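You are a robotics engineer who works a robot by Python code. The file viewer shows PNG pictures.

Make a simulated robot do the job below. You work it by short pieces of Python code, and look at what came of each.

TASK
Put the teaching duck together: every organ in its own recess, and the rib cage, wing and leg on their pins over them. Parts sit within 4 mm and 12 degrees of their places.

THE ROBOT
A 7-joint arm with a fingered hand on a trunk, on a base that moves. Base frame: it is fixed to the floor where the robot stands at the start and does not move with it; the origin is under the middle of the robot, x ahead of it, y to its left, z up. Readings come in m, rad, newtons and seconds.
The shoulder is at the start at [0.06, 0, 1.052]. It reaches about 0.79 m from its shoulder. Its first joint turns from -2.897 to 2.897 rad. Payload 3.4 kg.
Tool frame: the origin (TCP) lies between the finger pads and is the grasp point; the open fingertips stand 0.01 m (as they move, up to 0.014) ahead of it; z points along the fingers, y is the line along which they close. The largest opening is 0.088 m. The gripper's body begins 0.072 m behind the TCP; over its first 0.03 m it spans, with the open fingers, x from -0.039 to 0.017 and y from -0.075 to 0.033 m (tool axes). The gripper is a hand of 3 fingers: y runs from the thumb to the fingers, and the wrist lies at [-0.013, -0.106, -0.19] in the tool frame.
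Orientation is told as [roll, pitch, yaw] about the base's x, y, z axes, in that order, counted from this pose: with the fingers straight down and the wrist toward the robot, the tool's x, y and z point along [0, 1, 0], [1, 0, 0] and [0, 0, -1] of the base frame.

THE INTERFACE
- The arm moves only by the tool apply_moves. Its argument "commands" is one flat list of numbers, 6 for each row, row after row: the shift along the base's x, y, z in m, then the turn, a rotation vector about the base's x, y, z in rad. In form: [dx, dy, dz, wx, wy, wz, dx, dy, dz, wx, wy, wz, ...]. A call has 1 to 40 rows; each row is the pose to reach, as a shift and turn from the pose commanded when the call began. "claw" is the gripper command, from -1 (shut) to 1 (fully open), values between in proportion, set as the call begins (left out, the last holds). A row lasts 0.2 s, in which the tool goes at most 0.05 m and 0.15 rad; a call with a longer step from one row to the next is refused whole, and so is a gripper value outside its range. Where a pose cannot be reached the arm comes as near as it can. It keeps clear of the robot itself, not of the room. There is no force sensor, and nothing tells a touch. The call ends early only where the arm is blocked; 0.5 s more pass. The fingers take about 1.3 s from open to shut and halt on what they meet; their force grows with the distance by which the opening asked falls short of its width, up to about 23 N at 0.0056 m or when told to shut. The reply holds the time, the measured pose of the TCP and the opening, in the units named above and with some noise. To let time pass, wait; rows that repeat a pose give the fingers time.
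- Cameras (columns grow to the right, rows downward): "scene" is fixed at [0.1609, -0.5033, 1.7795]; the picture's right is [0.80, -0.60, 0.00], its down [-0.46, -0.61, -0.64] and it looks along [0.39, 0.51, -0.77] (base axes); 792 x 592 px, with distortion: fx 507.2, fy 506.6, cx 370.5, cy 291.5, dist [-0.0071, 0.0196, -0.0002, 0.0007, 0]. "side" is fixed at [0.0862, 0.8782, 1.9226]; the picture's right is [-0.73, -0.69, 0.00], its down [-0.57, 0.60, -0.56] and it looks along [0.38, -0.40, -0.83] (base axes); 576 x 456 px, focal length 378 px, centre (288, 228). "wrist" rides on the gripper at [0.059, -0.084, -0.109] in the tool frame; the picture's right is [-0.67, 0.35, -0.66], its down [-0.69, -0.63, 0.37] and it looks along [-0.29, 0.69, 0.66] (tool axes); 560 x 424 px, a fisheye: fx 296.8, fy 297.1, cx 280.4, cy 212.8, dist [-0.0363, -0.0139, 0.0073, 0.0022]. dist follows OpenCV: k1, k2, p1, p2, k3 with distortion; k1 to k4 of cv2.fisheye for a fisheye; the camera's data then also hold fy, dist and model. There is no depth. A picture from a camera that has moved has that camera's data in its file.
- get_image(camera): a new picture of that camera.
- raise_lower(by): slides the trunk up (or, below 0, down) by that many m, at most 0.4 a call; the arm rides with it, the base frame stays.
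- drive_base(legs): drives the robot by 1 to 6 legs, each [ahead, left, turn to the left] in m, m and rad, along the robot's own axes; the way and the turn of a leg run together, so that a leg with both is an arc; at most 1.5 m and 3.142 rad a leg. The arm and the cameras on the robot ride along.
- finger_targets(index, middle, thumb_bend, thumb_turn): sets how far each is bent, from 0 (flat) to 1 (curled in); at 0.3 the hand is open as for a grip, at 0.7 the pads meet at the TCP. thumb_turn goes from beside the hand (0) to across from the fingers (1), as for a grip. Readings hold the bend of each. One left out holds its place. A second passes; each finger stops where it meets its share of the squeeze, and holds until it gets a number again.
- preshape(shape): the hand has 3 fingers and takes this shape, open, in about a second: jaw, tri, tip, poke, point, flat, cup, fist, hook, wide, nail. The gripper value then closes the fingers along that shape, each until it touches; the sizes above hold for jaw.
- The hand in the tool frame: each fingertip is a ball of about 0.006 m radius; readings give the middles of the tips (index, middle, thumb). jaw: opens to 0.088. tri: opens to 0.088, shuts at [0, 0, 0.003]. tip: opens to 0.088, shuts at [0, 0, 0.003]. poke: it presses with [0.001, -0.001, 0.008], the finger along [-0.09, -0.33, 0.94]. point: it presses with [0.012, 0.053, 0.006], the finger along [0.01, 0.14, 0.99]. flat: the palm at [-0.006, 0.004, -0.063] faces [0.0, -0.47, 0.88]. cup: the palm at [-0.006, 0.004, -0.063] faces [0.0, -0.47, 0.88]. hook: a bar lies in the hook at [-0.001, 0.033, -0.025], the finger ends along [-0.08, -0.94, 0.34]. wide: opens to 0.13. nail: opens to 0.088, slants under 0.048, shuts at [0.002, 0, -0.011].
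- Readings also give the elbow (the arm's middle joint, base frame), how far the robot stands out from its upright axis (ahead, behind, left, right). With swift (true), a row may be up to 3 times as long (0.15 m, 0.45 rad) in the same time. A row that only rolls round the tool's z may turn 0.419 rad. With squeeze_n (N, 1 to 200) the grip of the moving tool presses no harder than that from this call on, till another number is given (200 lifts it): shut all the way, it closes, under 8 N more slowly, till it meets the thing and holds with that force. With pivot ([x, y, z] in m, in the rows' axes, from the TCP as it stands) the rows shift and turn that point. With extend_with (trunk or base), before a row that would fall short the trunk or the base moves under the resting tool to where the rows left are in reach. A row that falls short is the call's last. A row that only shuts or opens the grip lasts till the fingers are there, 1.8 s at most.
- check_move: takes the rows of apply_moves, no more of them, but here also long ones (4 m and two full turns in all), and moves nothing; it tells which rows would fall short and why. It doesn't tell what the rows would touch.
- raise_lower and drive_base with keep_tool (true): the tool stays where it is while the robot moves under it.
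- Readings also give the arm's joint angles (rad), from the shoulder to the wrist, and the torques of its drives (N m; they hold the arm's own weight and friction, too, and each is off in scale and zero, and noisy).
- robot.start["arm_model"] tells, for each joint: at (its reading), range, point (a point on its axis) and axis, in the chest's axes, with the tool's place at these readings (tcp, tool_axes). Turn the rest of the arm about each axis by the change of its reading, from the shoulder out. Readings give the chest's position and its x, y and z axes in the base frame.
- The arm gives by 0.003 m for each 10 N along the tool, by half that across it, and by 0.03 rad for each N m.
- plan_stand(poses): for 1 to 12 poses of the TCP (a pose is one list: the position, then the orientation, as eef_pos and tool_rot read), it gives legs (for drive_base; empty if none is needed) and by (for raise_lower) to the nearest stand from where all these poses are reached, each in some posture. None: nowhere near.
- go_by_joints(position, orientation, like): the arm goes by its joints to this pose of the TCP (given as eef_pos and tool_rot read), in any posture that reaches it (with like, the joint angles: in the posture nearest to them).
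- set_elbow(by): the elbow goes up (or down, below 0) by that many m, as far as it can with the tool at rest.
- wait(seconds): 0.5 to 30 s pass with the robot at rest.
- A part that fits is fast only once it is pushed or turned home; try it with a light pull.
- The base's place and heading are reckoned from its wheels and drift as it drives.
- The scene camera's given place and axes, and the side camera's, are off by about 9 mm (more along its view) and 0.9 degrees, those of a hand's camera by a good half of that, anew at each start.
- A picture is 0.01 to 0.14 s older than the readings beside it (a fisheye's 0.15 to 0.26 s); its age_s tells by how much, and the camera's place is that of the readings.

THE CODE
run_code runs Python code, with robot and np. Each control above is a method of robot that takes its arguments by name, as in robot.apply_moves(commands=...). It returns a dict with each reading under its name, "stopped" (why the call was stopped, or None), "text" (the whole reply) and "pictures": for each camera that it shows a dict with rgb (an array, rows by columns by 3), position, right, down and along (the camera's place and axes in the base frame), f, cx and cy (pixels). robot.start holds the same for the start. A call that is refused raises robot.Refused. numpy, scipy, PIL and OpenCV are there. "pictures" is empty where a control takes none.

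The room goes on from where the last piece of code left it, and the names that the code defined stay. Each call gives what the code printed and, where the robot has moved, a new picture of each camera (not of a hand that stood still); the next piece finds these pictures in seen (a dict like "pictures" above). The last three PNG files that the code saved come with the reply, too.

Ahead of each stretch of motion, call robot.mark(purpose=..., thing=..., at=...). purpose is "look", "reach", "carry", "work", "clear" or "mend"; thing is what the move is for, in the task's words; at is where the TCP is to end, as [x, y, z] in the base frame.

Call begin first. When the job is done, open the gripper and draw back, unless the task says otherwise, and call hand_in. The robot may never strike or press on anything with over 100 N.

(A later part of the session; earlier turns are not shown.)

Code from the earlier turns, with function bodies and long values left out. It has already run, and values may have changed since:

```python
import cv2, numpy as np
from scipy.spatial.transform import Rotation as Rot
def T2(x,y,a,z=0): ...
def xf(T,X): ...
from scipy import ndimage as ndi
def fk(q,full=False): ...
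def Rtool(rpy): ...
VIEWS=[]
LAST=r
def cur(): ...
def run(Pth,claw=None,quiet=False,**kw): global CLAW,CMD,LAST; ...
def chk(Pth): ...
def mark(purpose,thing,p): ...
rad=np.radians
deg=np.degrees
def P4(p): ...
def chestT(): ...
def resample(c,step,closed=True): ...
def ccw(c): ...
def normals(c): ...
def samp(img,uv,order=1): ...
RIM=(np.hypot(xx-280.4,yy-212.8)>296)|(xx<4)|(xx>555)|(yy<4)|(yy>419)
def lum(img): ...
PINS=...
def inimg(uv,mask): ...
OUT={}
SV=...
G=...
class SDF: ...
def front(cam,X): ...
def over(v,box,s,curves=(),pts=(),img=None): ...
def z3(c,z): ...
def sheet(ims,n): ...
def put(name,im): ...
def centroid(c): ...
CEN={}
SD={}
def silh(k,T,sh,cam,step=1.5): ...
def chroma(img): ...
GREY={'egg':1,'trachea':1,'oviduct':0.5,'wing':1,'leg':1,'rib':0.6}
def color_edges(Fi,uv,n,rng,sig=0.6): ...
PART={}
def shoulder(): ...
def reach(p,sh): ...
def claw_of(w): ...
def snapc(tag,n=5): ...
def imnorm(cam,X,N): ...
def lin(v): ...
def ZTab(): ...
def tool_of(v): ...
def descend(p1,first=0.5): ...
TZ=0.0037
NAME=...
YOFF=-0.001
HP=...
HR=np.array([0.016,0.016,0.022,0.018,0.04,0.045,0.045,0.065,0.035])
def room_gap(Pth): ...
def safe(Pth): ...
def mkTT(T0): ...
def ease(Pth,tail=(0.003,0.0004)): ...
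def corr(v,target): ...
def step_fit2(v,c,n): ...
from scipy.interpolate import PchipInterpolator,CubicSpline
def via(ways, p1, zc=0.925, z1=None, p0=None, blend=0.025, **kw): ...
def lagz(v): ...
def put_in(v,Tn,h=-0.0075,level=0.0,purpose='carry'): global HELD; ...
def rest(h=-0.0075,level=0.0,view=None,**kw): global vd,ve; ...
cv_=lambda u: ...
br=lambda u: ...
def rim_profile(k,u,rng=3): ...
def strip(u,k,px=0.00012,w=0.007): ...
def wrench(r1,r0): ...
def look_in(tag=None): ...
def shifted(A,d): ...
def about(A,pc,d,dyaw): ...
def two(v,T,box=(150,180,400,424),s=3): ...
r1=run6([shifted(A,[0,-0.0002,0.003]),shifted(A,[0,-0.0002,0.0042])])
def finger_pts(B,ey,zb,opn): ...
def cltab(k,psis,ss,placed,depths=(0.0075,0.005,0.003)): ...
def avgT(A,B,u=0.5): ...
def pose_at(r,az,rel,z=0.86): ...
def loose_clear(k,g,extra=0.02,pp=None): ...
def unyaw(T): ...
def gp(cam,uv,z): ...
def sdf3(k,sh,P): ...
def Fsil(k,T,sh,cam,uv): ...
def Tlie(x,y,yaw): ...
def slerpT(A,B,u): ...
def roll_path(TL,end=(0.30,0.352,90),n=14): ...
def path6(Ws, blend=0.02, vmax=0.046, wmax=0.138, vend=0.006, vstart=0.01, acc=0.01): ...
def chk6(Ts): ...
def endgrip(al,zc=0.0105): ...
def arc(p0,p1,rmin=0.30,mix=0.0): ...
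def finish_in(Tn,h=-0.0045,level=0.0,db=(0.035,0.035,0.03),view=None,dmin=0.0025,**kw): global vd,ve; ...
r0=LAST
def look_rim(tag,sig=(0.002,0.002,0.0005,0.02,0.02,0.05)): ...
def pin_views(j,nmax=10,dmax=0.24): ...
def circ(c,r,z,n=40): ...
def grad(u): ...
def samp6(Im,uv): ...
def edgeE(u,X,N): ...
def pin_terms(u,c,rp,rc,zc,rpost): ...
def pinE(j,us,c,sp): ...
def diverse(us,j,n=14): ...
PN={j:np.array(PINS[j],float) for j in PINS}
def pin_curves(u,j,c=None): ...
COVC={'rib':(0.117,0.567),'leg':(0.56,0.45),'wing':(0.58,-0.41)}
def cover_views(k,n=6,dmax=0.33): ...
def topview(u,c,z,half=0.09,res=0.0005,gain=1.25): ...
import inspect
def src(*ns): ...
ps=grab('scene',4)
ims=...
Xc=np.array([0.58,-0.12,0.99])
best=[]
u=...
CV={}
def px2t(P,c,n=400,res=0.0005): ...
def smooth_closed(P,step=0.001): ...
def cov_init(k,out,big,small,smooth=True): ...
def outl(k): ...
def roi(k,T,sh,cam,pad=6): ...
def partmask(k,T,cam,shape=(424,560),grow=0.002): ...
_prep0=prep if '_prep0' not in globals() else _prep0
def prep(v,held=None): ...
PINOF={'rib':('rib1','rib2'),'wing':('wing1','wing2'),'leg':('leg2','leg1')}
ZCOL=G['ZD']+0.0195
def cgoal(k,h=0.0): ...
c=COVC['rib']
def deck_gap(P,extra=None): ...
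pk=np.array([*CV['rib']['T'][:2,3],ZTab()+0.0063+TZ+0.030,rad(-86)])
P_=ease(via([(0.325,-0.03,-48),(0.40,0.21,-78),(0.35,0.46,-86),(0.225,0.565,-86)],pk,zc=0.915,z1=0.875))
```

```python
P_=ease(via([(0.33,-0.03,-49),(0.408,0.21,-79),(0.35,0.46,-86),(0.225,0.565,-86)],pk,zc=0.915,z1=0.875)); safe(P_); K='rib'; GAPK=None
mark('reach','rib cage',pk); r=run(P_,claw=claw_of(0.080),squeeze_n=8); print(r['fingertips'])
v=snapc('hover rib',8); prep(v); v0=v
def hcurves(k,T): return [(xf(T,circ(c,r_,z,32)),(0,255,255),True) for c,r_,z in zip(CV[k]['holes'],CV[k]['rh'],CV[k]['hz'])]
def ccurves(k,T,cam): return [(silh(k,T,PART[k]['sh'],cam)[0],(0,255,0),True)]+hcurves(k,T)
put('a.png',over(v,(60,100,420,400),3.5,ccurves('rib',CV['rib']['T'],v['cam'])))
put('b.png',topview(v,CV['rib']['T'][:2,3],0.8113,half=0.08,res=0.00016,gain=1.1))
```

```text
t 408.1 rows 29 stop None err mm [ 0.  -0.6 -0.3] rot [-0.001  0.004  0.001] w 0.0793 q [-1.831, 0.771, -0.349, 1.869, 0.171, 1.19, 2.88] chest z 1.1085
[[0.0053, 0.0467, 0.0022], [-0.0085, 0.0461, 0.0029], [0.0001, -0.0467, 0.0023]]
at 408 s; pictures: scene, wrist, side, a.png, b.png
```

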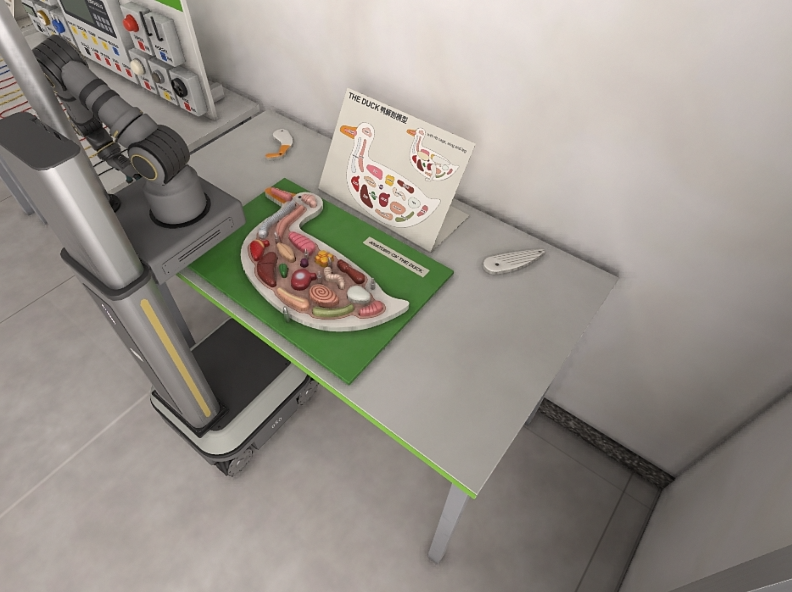

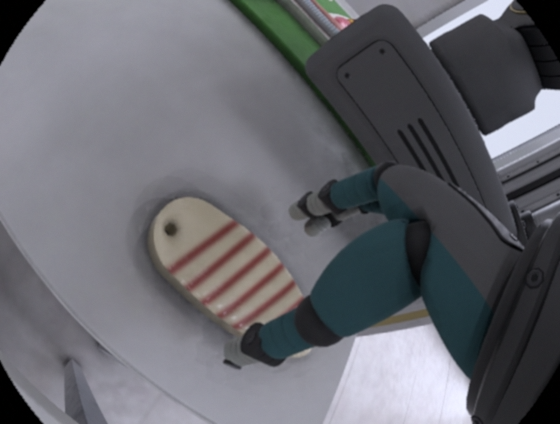

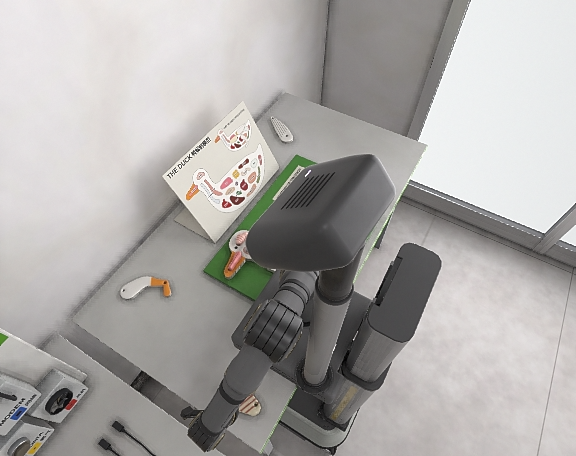

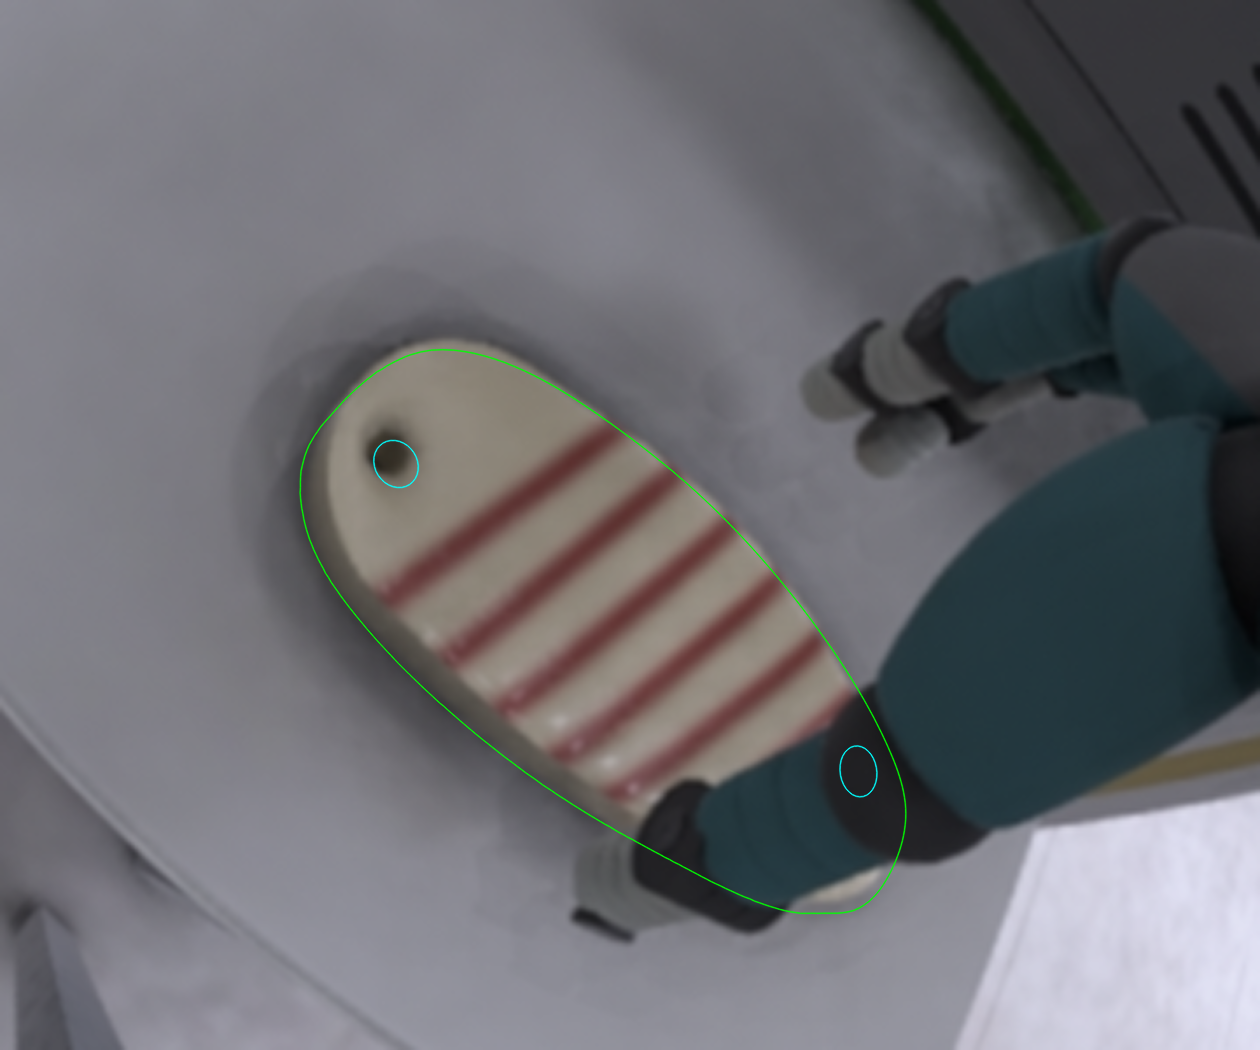

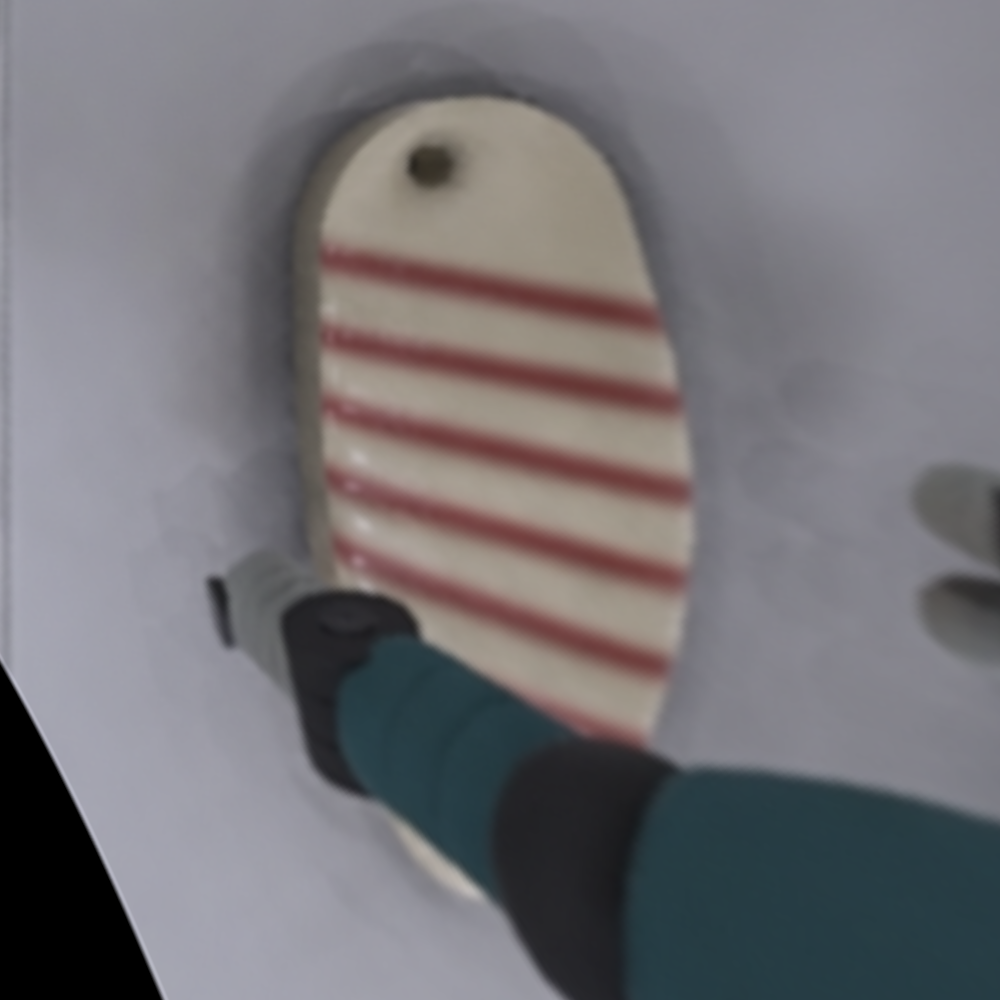

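```python
print([ (j['range']) for j in robot.start['arm_model']['joints']] if 'joints' in robot.start['arm_model'] else robot.start['arm_model'])
def cfe(v):
    if 'CF' not in v:
        L_=lum(v['img'])[...,None]; v['CF']=np.concatenate([chroma(v['img'])/(L_+40)*160,L_/(ndi.uniform_filter(L_[...,0],15)[...,None]+30)*130],-1)
    return v['CF']
def vmask2(v):
    if v.get('kind',0)==0: return ndi.binary_dilation(v['hm']|RIM,iterations=2)
    return np.zeros(v['img'].shape[:2],bool)
def edge_obs(v,X,N,rng,mk=None,sign=0,gmin=2.0):
    cam=v['cam']; uv=cam.proj(X); n=imnorm(cam,X,N); ok=inimg(uv,vmask2(v) if mk is None else mk)&front(cam,X); i=np.where(ok)[0]
    if len(i)<3: return None
    lin(v); c=uv[i]; n=n[i]
    if rng>1.6: t,g=color_edges(cfe(v),c,n,rng); c=c+n*t[:,None]
    t2,g2=step_fit2(v,c,n); c=c+n*t2[:,None]; snr=g2/np.sqrt(lum(samp(v['lin'],c))+2)*6; kk=snr>gmin
    if sign: kk&=sign*(lum(samp(v['lin'],c-1.2*n))-lum(samp(v['lin'],c+1.2*n)))>0
    return (i[kk],c[kk],n[kk],np.clip(snr[kk]/6,0.3,1)) if kk.sum()>2 else None
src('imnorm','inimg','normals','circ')
def cov_BA(k,views,rngs=(4,2.5,1.5,1.5),nb=28,sv=None,hsig=0.0006,skipb=()):
    M=CV[k]; T=M['T']; h0=M.get('h0',0.0095); xs=np.zeros((len(views),3))
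    for rng in rngs:
        o=M['out']; N=normals(o); n=len(o); u=np.arange(n)/n*nb; d=np.abs((u[:,None]-np.arange(nb)+nb/2)%nb-nb/2); B=np.where(d<1,2/3-d**2+d**3/2,np.where(d<2,(2-d)**3/6,0))
        an=np.arange(16)/16*2*np.pi; HN=np.c_[np.cos(an),np.sin(an)]
        def geo(p,x):
            oo=o+N*(B@p[:nb])[:,None]; q=p[nb:]; Tv=T@T2(*x); hh=h0+q[0]
            return [xf(Tv,z3(oo,hh)),xf(Tv,z3(oo,0))]+[xf(Tv,z3(M['holes'][j]+q[1+2*j:3+2*j]+HN*(M['rh'][j]+q[5+j]),M['hz'][j]+q[7+j])) for j in(0,1)]
        Ob=[]
        for iv,v in enumerate(views):
            g=geo(np.zeros(nb+9),xs[iv]); R=T[:3,:3]; sc=np.linalg.norm(v['cam'].C-T[:3,3])/300; st=max(1,int(round(sc/0.001*1.5)))
            for f,(X,NN,sg) in enumerate(zip(g,[N,N,HN,HN],[1,0,-1,-1])):
                N3=z3(NN,0)@R.T; sel=np.arange(0,len(X),st if f<2 else min(st,2))
                dv=v['cam'].C-X; near=(dv*N3).sum(1)/dv[:,2]
                if f==1: sel=sel[near[sel]*h0/sc>4] if iv not in skipb else sel[:0]
                if f==0: sel=sel[(near[sel]<0.05)|(near[sel]*h0/sc>2.5)]
                if len(sel)<3: continue
                e=edge_obs(v,X[sel],N3[sel],min(rng,2.0) if (f>0 or v.get('kind',0)) else rng,sign=sg)
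                if e is not None: Ob.append((iv,f,sel[e[0]],e[1],e[2],e[3]*(1 if f!=1 else 0.5)))
        sg=np.array([[1e-6]*3 if i==0 else ([0.003,0.003,0.01] if v.get('kind',0) else [0.0015,0.0015,0.006]) for i,v in enumerate(views)]) if sv is None else sv
        def rs(y):
            p=y[:nb+9]; X=y[nb+9:].reshape(-1,3); Gs=[geo(p,x) for x in X]; q=p[nb:]
            r=[((views[iv]['cam'].proj(Gs[iv][f][i])-c)*nn).sum(1)*w/0.4 for iv,f,i,c,nn,w in Ob]
            pri=np.r_[p[:nb]/0.003,(np.roll(p[:nb],1)-2*p[:nb]+np.roll(p[:nb],-1))/0.001,q[0]/0.002,q[1:5]/0.003,(M['rh']+q[5:7]-[0.005,0.0036])/0.0004,(M['hz']+q[7:9]-h0-q[0]-0.001)/hsig,(X/sg).ravel()]
            return np.concatenate(r),pri
        y=np.r_[np.zeros(nb+9),xs.ravel()]
        for it in range(3):
            r,pri=rs(y); r0=np.r_[r,pri]; J=np.array([(np.concatenate(rs(y+np.eye(len(y))[j]*1e-6))-r0)/1e-6 for j in range(len(y))]).T
            w=np.r_[1/np.sqrt(1+(r/(0.6*rng))**2),np.ones(len(pri))]; y=y-np.linalg.lstsq(J*w[:,None],r0*w,rcond=None)[0]
        p=y[:nb+9]; q=p[nb:]; xs=y[nb+9:].reshape(-1,3); M['out']=resample(o+N*(B@p[:nb])[:,None],0.001); h0+=q[0]; M['holes']=M['holes']+q[1:5].reshape(2,2); M['rh']=M['rh']+q[5:7]; M['hz']=M['hz']+q[7:9]; M['h0']=h0
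    sd=np.sqrt(np.diag(np.linalg.inv((J*w[:,None]).T@(J*w[:,None]))))[nb:nb+9]; SD[k]=SDF(M['out'])
    print('h0 %.1f'%(h0*1e3),'holes',(M['holes']*1e3).round(1).tolist(),'r',(M['rh']*1e3).round(1),'z',(M['hz']*1e3).round(1),'spacing %.1f'%(1e3*np.linalg.norm(np.diff(M['holes'],axis=0))),'sd',(sd*1e3).round(2),'med',np.median(np.abs(rs(y)[0])*0.4).round(2)); print('views',(xs*[1e3,1e3,57.3]).round(1).tolist())
    return xs,Ob
def tover(v,T,k,half=0.08,res=0.0003,pts=None,gain=1.15,cen=None):
    M=CV[k]; z=T[2,3]+M.get('h0',0.0095); c=T[:2,3] if cen is None else cen; im=topview(v,c,z,half,res,gain).copy(); cam=v['cam']
    def f(uv): d=cam.ray(uv); X=cam.C+d*((z-cam.C[2])/d[:,2])[:,None]; return (np.c_[(c[1]+half-X[:,1]),(c[0]+half-X[:,0])]/res*16).round().astype(np.int32)
    for X,col in [(xf(T,z3(M['out'],M.get('h0',0.0095))),(0,255,0))]+[(a,b) for a,b,_ in hcurves(k,T)]: cv2.polylines(im,[f(cam.proj(X))],True,col,1,cv2.LINE_AA,4)
    if pts is not None:
        for p in f(pts): cv2.circle(im,tuple(p.tolist()),14,(255,255,0),-1,cv2.LINE_AA,4)
    return im
# start from the outline seen in the hover view
c=CV['rib']['T'][:2,3].copy(); f=lambda P:px2t(P,c,1000,0.00016)
cov_init('rib',f([(480,96),(545,112),(600,160),(635,225),(668,330),(690,440),(690,540),(675,650),(645,750),(605,850),(555,900),(495,905),(440,865),(395,790),(360,680),(332,560),(322,440),(320,330),(321,230),(345,165),(405,112)]),f([(568,800)])[0],f([(431,164)])[0])
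RV=[v0,VIEWS[97],VIEWS[96],VIEWS[83],SV[1],SV[0]]
put('a.png',sheet([tover(u,CV['rib']['T'],'rib',res=0.00035) for u in RV],3))
```

```text
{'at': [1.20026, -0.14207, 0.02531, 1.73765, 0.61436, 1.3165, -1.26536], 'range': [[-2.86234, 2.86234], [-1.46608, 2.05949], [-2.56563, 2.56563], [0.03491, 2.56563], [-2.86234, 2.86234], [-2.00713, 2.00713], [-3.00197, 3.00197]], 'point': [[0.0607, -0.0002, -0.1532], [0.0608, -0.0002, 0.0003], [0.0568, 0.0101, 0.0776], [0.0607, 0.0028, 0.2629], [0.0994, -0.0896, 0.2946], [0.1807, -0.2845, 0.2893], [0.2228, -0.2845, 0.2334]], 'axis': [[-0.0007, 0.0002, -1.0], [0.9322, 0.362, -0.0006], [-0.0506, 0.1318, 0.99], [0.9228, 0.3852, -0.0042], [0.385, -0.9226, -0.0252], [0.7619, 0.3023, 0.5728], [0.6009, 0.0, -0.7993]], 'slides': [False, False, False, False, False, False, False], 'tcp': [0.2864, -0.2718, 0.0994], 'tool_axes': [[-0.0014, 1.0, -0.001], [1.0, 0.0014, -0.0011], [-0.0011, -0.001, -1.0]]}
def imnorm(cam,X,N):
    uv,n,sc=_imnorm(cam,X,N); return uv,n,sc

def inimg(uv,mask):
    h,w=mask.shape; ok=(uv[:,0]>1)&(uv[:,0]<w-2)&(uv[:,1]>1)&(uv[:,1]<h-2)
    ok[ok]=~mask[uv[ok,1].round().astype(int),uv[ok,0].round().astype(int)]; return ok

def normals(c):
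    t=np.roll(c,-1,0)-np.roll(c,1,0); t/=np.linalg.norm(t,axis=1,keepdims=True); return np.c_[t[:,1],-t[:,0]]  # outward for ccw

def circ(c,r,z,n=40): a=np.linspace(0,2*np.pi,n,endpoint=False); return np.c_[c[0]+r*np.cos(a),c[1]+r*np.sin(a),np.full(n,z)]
at 408 s; pictures: a.png
```

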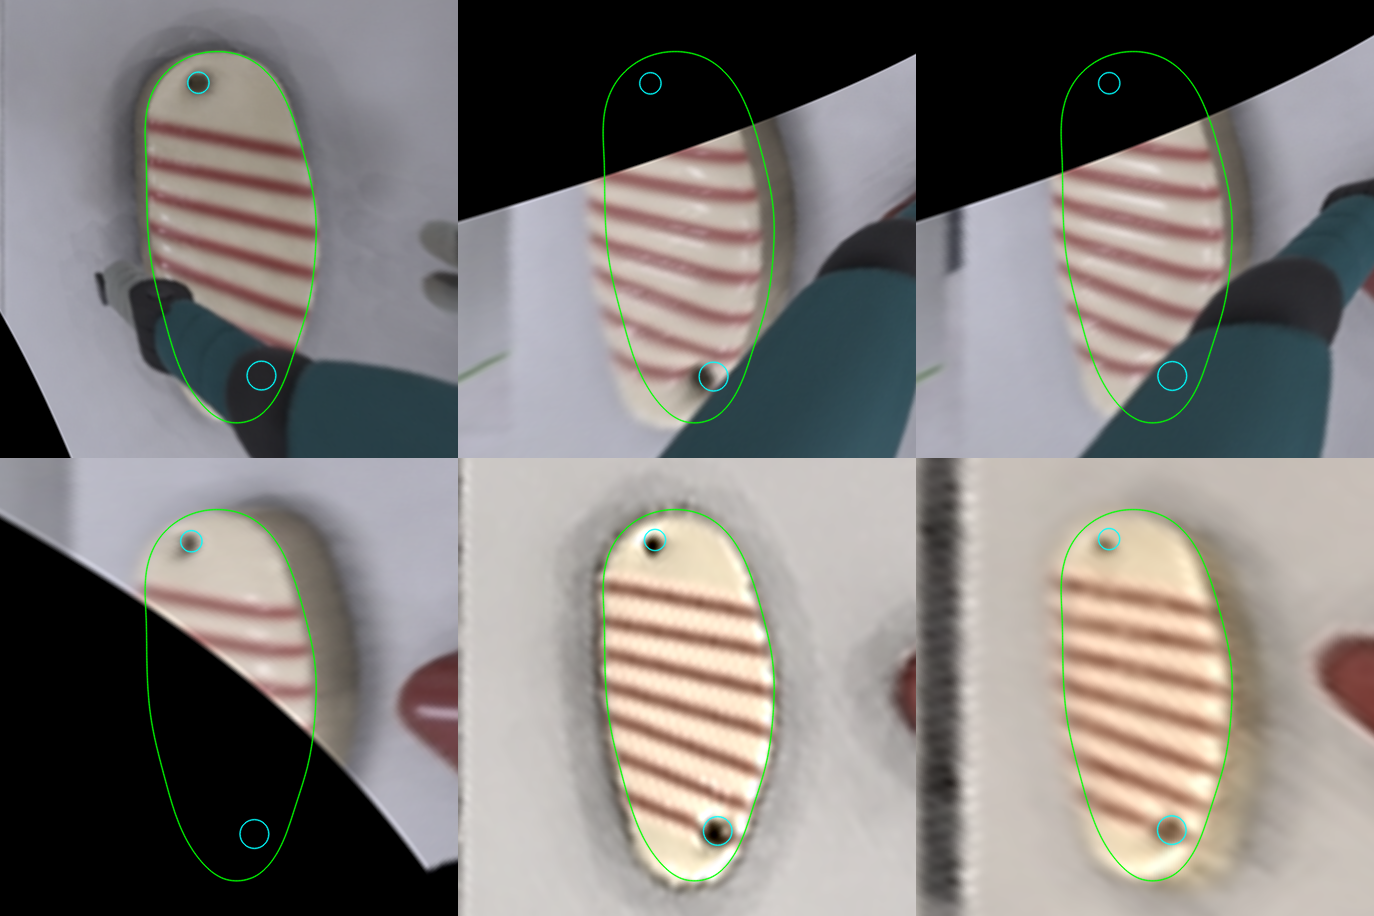

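```python
def edge_obs(v,X,N,rng,mk=None,sign=0,gmin=2.0):
    cam=v['cam']; uv,n,_=imnorm(cam,X,N); ok=inimg(uv,vmask2(v) if mk is None else mk)&front(cam,X); i=np.where(ok)[0]
    if len(i)<3: return None
    lin(v); c=uv[i]; n=n[i]
    if rng>1.6: t,g=color_edges(cfe(v),c,n,rng); c=c+n*t[:,None]
    t2,g2=step_fit2(v,c,n); c=c+n*t2[:,None]; snr=g2/np.sqrt(lum(samp(v['lin'],c))+2)*6; kk=snr>gmin
    if sign: kk&=sign*(lum(samp(v['lin'],c-1.2*n))-lum(samp(v['lin'],c+1.2*n)))>0
    return (i[kk],c[kk],n[kk],np.clip(snr[kk]/6,0.3,1)) if kk.sum()>2 else None
def relift(k,v,h_old,h_new):
    M=CV[k]; T=M['T']; C=xf(np.linalg.inv(T),v['cam'].C[None])[0]; s=(C[2]-h_new)/(C[2]-h_old)
    M['out']=resample(C[:2]+(M['out']-C[:2])*s,0.001); M['holes']=C[:2]+(M['holes']-C[:2])*s; M['h0']=h_new; M['hz']=np.array([h_new+0.001]*2)
import copy
M0=copy.deepcopy(CV['rib'])
relift('rib',v0,0.0105,0.012); CV['rib']['holes'][0]+=[0.0,0.001]
xs,Ob=cov_BA('rib',RV,rngs=(3,2.5,1.5,1.5))
put('a.png',sheet([tover(u,CV['rib']['T']@T2(*xs[i]),'rib',res=0.00035,pts=np.vstack([o[3] for o in Ob if o[0]==i]),cen=CV['rib']['T'][:2,3]) for i,u in enumerate(RV)],3))
```

```text
h0 11.2 holes [[-48.9, -10.8], [50.9, 12.2]] r [4.7 3.6] z [12.2 11.7] spacing 102.5 sd [0.07 0.4  0.46 0.09 0.13 0.16 0.06 0.34 0.2 ] med 0.09
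views [[0.0, -0.0, 0.0], [-0.1, 2.1, -0.1], [0.8, 0.8, 0.1], [-0.7, -1.9, -0.4], [-2.9, 0.0, -0.1], [-2.9, -0.8, 0.1]]
at 408 s; pictures: a.png
```

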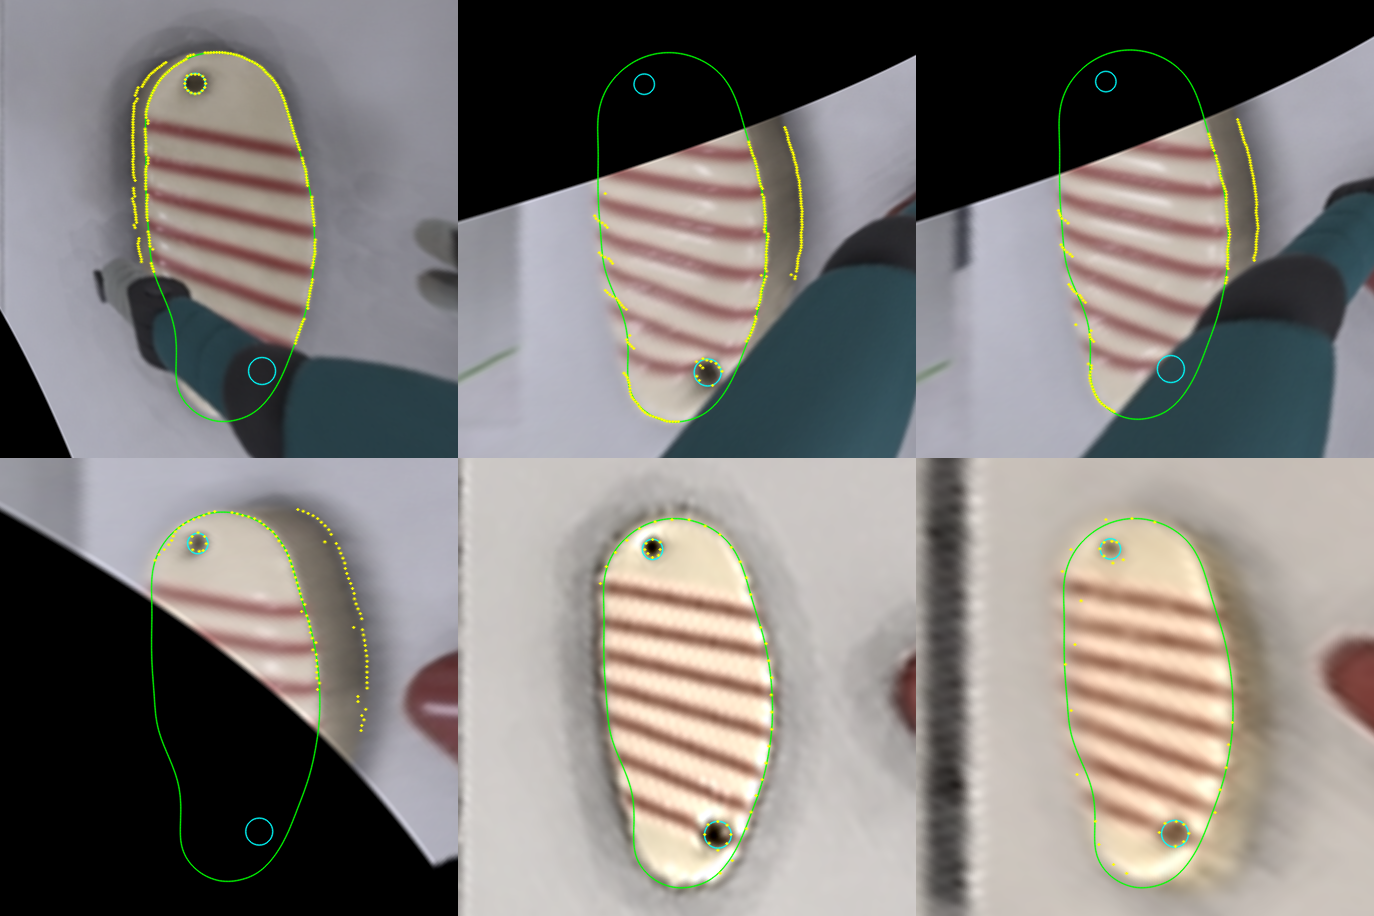

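```python
s_=inspect.getsource(cov_BA).replace("if f==0: sel=sel[(near[sel]<0.05)|(near[sel]*h0/sc>2.5)]","if f==0: sel=sel[((near[sel]<0.05)&(near[sel]>-(FARLIM if iv else 9)))|(near[sel]*h0/sc>2.5)]")
FARLIM=0.45; exec(s_); CBA_SRC=s_
CV['rib']=copy.deepcopy(M0); relift('rib',v0,0.0105,0.0112); CV['rib']['holes'][0]=[-0.0489,-0.0108]
xs,Ob=cov_BA('rib',RV,rngs=(2.5,2.5,1.5,1.5),nb=24)
put('a.png',sheet([tover(u,CV['rib']['T']@T2(*xs[i]),'rib',res=0.00035,pts=np.vstack([o[3] for o in Ob if o[0]==i]),cen=CV['rib']['T'][:2,3]) for i,u in enumerate(RV)],3))
print(centroid(CV['rib']['out']))
```

```text
h0 11.2 holes [[-48.9, -11.0], [50.9, 12.1]] r [4.6 3.6] z [12.2 11.6] spacing 102.4 sd [0.07 0.45 0.48 0.08 0.13 0.2  0.06 0.36 0.21] med 0.08
views [[0.0, -0.0, 0.0], [-0.1, 2.1, -0.0], [0.5, 0.8, -0.0], [-0.4, -1.7, -0.3], [-2.9, 0.0, -0.2], [-3.1, -0.7, 0.0]]
[0.0002 0.0003]
at 408 s; pictures: a.png
```

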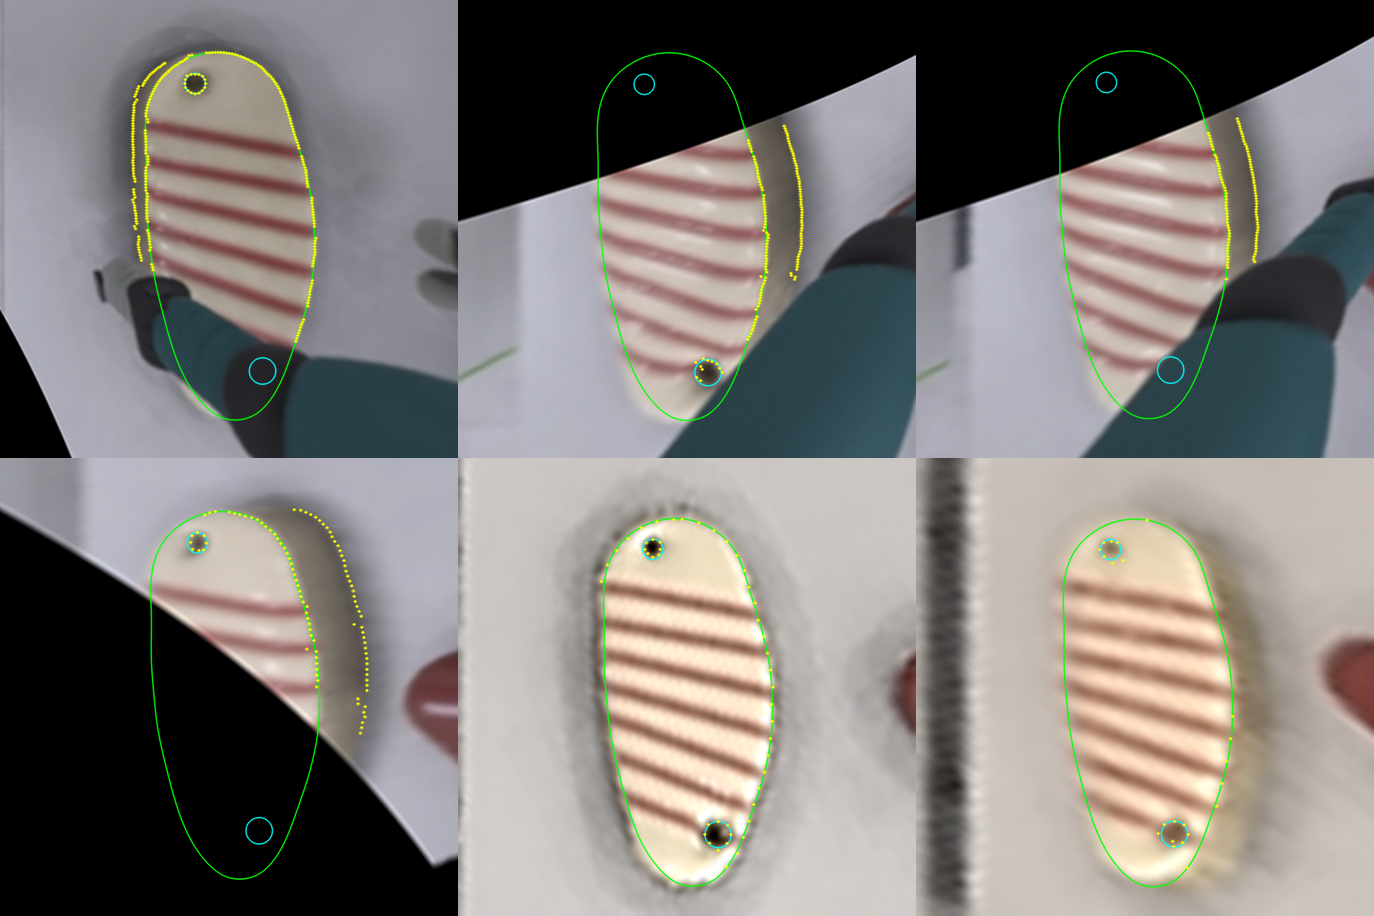

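```python
def cgrip(k,psi,s):
    # psi: tool y direction in the part frame, s: offset along tool x; returns TCP xy in part frame, width, contact normal angles
    ey=np.array([np.cos(psi),np.sin(psi)]); ex=np.array([-ey[1],ey[0]]); o=CV[k]['out']; N=normals(o); B=o+N*0.006; bx=B@ex; by=B@ey; res=[]
    for x0,sg in((0.005,1),(-0.009,1),(0,-1)):
        d=bx-(s+x0); i=np.where((d*np.roll(d,-1)<=0)&(sg*(N@ey)>0))[0]; i=i[np.argmin(np.abs(by[i]))]; j=(i+1)%len(o); t=d[i]/(d[i]-d[j])
        res.append((by[i]+t*(by[j]-by[i]),deg(np.arcsin(N[i]@ex))))
    y=np.array([r[0] for r in res]); yc=0.5*(y[:2].mean()+y[2])
    return dict(psi=psi,s=s,xy=ex*s+ey*yc,w=y[:2].mean()-y[2]-0.012,dy=y[0]-y[1],ang=np.array([r[1] for r in res]),y=y-yc)
for psi in(-94,-90,-88,-86,-84):
    for s in(-0.002,0.002,0.005):
        g=cgrip('rib',rad(psi),s); print(psi,s,'w %.1f'%(g['w']*1e3),'dy %.1f'%(g['dy']*1e3),g['ang'].round(0))
def learn(k,v,T,dome=0.002,gmin=4):
    # interior edges of the top, lifted from this view
    M=CV[k]; cam=v['cam']; L=ndi.gaussian_filter(v['img'][...,1].astype(float),0.8); gx=ndi.sobel(L,1)/8; gy=ndi.sobel(L,0)/8; g=np.hypot(gx,gy)
    yy,xx=np.where((g>gmin)&~vmask2(v)); uv=np.c_[xx,yy].astype(float); n=np.c_[gx[yy,xx],gy[yy,xx]]/g[yy,xx][:,None]
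    a=samp(g[...,None],uv-n)[:,0]; b=g[yy,xx]; c=samp(g[...,None],uv+n)[:,0]; ok=(b>=a)&(b>c); uv,n=uv[ok],n[ok]
    Ti=np.linalg.inv(T); C=xf(Ti,cam.C[None])[0]
    def lift(uv):
        d=cam.ray(uv)@T[:3,:3]; z=np.full(len(uv),M['h0']+dome)
        for _ in range(3): X=C+d*((z-C[2])/np.minimum(d[:,2],-0.05))[:,None]; z=M['h0']+dome*np.clip(-SD[k](X[:,:2])/0.012,0,1)**0.6
        return X
    X=lift(uv); ok=(SD[k](X[:,:2])<-0.0035)&(np.linalg.norm(X[:,None,:2]-M['holes'],axis=2).min(1)>0.010); uv,n=uv[ok],n[ok]
    lin(v); t,_=step_fit2(v,uv,n); ok=np.abs(t)<1; uv=(uv+n*t[:,None])[ok]; n=n[ok]
    X=lift(uv); Tg=lift(uv+np.c_[-n[:,1],n[:,0]]*0.5)-X; N=np.c_[Tg[:,1],-Tg[:,0]]; N/=np.linalg.norm(N,axis=1,keepdims=True); N*=-np.sign((N*(lift(uv+n*0.5)-X)[:,:2]).sum(1))[:,None]
    return X,z3(N,0)
def cfeats(k,T,cam):
    M=CV[k]; o=M['out']; N=z3(normals(o),0); an=np.arange(16)/16*2*np.pi; HN=np.c_[np.cos(an),np.sin(an)]; C=xf(np.linalg.inv(T),cam.C[None])[0]; dv=C-z3(o,M['h0']); near=(dv*N).sum(1)/dv[:,2]
    b=near>0.25; F=[(z3(o,M['h0']),N,0,1.0),(z3(o,0)[b],N[b],0,0.6)]+[(z3(M['holes'][j]+HN*M['rh'][j],M['hz'][j]),z3(HN,0),-1,1.0) for j in(0,1)]
    if 'tex' in M: F.append((*M['tex'],1,M.get('wtex',0.35)))
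    return F
def cov_fit(k,T0,v,sig=(0.003,0.003,0.0006,0.015,0.015,0.06),rngs=(4,2.5,1.5),mk=None,x0=None,use=None,verbose=True,extra=None):
    sig=np.array(sig); TT=mkTT(T0); x=np.zeros(6) if x0 is None else x0.copy(); sc=np.array([1e-5]*3+[3e-4]*3); cam=v['cam']; extra=extra or (lambda T:np.zeros(0)); ne=6+len(extra(T0))
    for rng in rngs:
        T=TT(x); Ob=[]
        for f,(X,N,sg,w) in enumerate(cfeats(k,T,cam)):
            if len(X)<3 or (use is not None and f not in use): continue
            e=edge_obs(v,xf(T,X),N@T[:3,:3].T,rng if f in(0,2,3) else min(rng,2.0),mk=mk,sign=sg)
            if e is not None: Ob.append((f,X[e[0]],e[1],e[2],e[3]*w))
        Xa,ca,na,wa=[np.concatenate([o[j] for o in Ob]) for j in(1,2,3,4)]
        def rs(y): return np.r_[((cam.proj(xf(TT(y),Xa))-ca)*na).sum(1)*wa/0.6,y/sig,extra(TT(y))]
        for it in range(4):
            r=rs(x); Jm=np.array([(rs(x+np.eye(6)[j]*sc[j])-r)/sc[j] for j in range(6)]).T; w=1/np.sqrt(1+(r/(0.4*rng))**2); w[-ne:]=1
            x=x-np.linalg.lstsq(Jm*w[:,None],r*w,rcond=None)[0]
    T=TT(x); per={o[0]:(len(o[1]),round(float(np.mean(np.minimum(1,np.abs(((cam.proj(xf(T,o[1]))-o[2])*o[3]).sum(1))))),2)) for o in Ob}; Cv=np.linalg.inv((Jm*w[:,None]).T@(Jm*w[:,None]))
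    if verbose: print('cov_fit',k,'d mm',(x[:3]*1000).round(2),'deg',deg(x[3:]).round(2),per,'sd',(np.sqrt(np.diag(Cv))*[1e3,1e3,1e3,57.3,57.3,57.3]).round(2))
    v['Tn']=T; v['cp']=ca; return T
def cimg(v,k,T,box=(90,100,400,380),s=3.5,more=(),gain=1.25):
    M=CV[k]; return over(v,box,s,[(xf(T,z3(M['out'],M['h0'])),(0,255,0),True)]+hcurves(k,T)+list(more),pts=[(v['cp'][::2],(255,255,0))] if 'cp' in v else [],img=np.clip(v['img']*gain,0,255).astype(np.uint8))
CV['rib']['tex']=learn('rib',v0,CV['rib']['T']); print(len(CV['rib']['tex'][0]))
T=cov_fit('rib',CV['rib']['T']@T2(0.001,-0.001,0.01),v0); put('a.png',cimg(v0,'rib',T))
```

```text
-94 -0.002 w 58.3 dy -0.8 [ 6. -1. -9.]
-94 0.002 w 58.7 dy -1.2 [ 8.  1. -8.]
-94 0.005 w 58.8 dy -1.6 [10.  3. -7.]
-90 -0.002 w 57.8 dy -0.1 [ 3. -3. -5.]
-90 0.002 w 58.1 dy -0.5 [ 6. -1. -5.]
-90 0.005 w 58.2 dy -0.9 [ 8. -0. -4.]
-88 -0.002 w 57.7 dy 0.3 [ 2. -5. -3.]
-88 0.002 w 57.9 dy -0.2 [ 4. -3. -3.]
-88 0.005 w 58.0 dy -0.6 [ 7. -1. -2.]
-86 -0.002 w 57.6 dy 0.6 [ 1. -6. -1.]
-86 0.002 w 57.8 dy 0.1 [ 3. -4. -1.]
-86 0.005 w 57.8 dy -0.3 [ 5. -3. -1.]
-84 -0.002 w 57.6 dy 1.0 [-0. -8.  0.]
-84 0.002 w 57.7 dy 0.4 [ 2. -6.  1.]
-84 0.005 w 57.7 dy 0.0 [ 4. -4.  1.]
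844
cov_fit rib d mm [-0.97  0.93 -0.09] deg [ 0.03 -0.07 -0.48] {0: (210, 0.22), 1: (75, 0.29), 3: (16, 0.18), 4: (816, 0.2)} sd [0.04 0.08 0.15 0.18 0.15 0.11]
at 408 s; pictures: a.png
```

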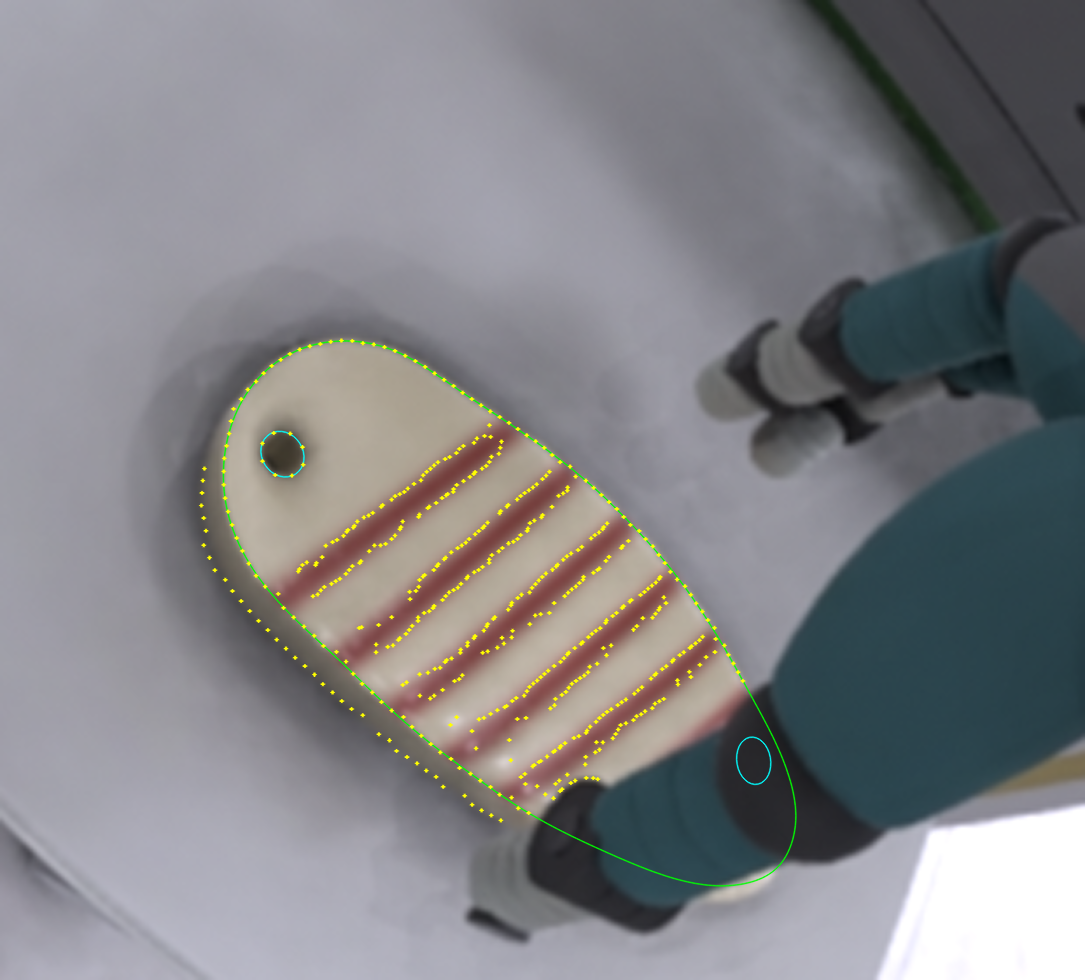

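```python
def cpick(k,g,gh=0.007):
    T=CV[k]['T']; a=np.arctan2(T[1,0],T[0,0]); xy=T[:2,3]+T[:2,:2]@g['xy']; yaw=a+g['psi']; xy=xy-YOFF*np.array([np.cos(yaw),np.sin(yaw)])
    return np.array([*xy,ZTab()+gh+TZ-0.0007,yaw])
def ctips(k,T,v):
    X=xf(np.linalg.inv(T)@tool_of(v),v['tips']); return ((SD[k](X[:,:2])-0.006)*1e3).round(1),(X[:,2]*1e3).round(1)
GR=cgrip('rib',rad(-86.5),0.001); pk=cpick('rib',GR); tg=corr(v0,pk); print(pk,tg,cur())
P_=descend(tg); safe(P_); mark('reach','rib cage',tg); r0=LAST; r1=run(P_); print(wrench(r1,r0))
r=run([cur()],claw=-1,squeeze_n=8); print(r['fingertips'],wrench(r,r1))
u=snapc('grip rib',8); prep(u,('rib',CV['rib']['T']))
T=cov_fit('rib',CV['rib']['T'],u,sig=(0.003,0.003,0.001,0.006,0.006,0.06),rngs=(6,4,2.5,1.5)); print('tips',*ctips('rib',T,u)); ug=u
put('a.png',cimg(u,'rib',T,box=(80,60,400,360)))
```

```text
[ 0.1237  0.5678  0.8108 -1.5097] [ 0.1226  0.5679  0.8108 -1.5097] [ 0.12    0.5697  0.8408 -1.501 ]
t 409.3 rows 4 stop None err mm [-0.9  0.9 -1.8] rot [-0.003 -0.001 -0.001] w 0.0793 q [-1.808, 0.864, -0.328, 1.84, 0.195, 1.131, 2.873] chest z 1.1085
Traceback (most recent call last):
  File "code190", line 7, in <module>
    P_=descend(tg); safe(P_); mark('reach','rib cage',tg); r0=LAST; r1=run(P_); print(wrench(r1,r0))
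                                                                                      ~~~~~~^^^^^^^
  File "code77", line 3, in wrench
    q=np.array(r1['joint angles']); T,Ps,As=fk(q,True); Tc=np.linalg.inv(TB)@chestT(); R=Tc[:3,:3]
                                            ~~^^^^^^^^
  File "code8", line 14, in fk
    T=T@M0
      ~^~~
ValueError: matmul: Input operand 1 does not have enough dimensions (has 0, gufunc core with signature (n?,k),(k,m?)->(n?,m?) requires 1)
at 409 s; pictures: scene, wrist, side
```

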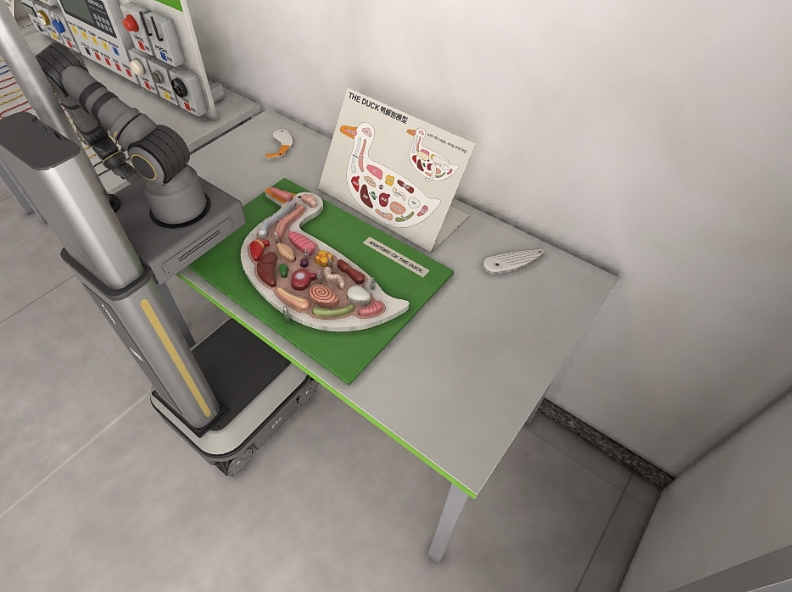

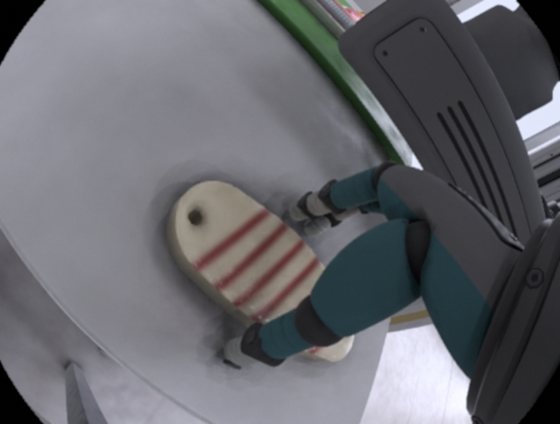

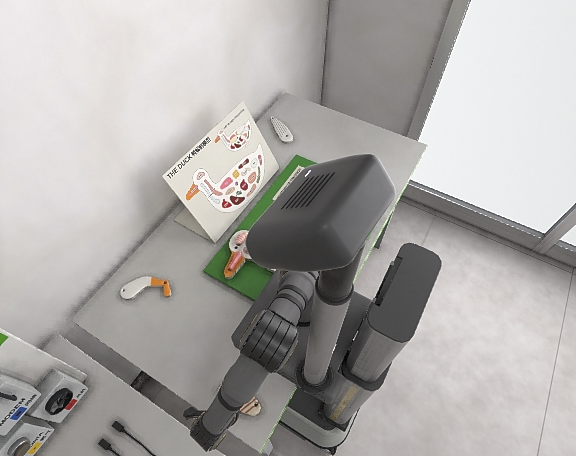

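```python
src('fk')
import types
mine={'M0','CV','RV','CPLACED','ZCOL','PINOF','FARLIM','Xc','best','names','out','ps','pd','pw','us','ims','xs','Ob','c','f','T','s_','v0','g','psi','s','tg','r0','r1','d','rel','az','p','uv','u','v','r','k','pk'}
import dis
def gl(code):
    s={i.argval for i in dis.get_instructions(code) if i.opname=='LOAD_GLOBAL'}
    for c_ in code.co_consts:
        if isinstance(c_,types.CodeType): s|=gl(c_)
    return s
for n_,fn in list(globals().items()):
    if isinstance(fn,types.FunctionType) and fn.__code__.co_filename.startswith('code'):
        x_=gl(fn.__code__)&mine
        if x_: print(n_,x_)
am=robot.start['arm_model']; RIB0=M0; M0=np.eye(4); M0[:3,3]=am['tcp']; M0[:3,:3]=np.array(am['tool_axes']).T
Tf=chestT()@fk(np.array(LAST['joint angles'])); print(Tf[:3,3],LAST['eef_pos'],Rot.from_matrix(Tf[:3,:3]@Rtool(LAST['tool_rot']).T).as_rotvec())
print(wrench(r1,r0))
u=snapc('open rib',8); prep(u,('rib',CV['rib']['T']))
T=cov_fit('rib',CV['rib']['T'],u,sig=(0.003,0.003,0.001,0.006,0.006,0.02),rngs=(4,2.5,1.5)); print('tips',*ctips('rib',T,u),tool_of(u)[:3,3]); uo=u
put('a.png',cimg(u,'rib',T,box=(120,130,400,390)))
```

```text
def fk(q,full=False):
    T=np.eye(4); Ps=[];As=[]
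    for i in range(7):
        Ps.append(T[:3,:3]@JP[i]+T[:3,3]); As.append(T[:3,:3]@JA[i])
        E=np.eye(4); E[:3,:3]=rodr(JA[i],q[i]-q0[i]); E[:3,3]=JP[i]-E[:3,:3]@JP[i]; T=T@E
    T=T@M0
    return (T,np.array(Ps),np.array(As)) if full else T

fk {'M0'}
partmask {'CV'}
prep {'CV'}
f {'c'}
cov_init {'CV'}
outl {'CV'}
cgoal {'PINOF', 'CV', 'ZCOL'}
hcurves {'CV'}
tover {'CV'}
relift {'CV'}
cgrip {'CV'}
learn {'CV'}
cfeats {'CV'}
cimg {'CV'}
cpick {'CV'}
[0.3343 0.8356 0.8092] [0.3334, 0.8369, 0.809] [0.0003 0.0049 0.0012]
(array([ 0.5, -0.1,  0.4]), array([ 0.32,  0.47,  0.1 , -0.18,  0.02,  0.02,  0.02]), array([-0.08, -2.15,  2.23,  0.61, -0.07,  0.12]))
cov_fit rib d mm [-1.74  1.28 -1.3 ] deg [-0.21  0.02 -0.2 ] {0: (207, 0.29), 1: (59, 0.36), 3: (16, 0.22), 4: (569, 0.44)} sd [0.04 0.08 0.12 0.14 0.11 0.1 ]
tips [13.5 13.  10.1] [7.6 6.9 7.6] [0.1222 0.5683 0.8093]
at 409 s; pictures: a.png
```

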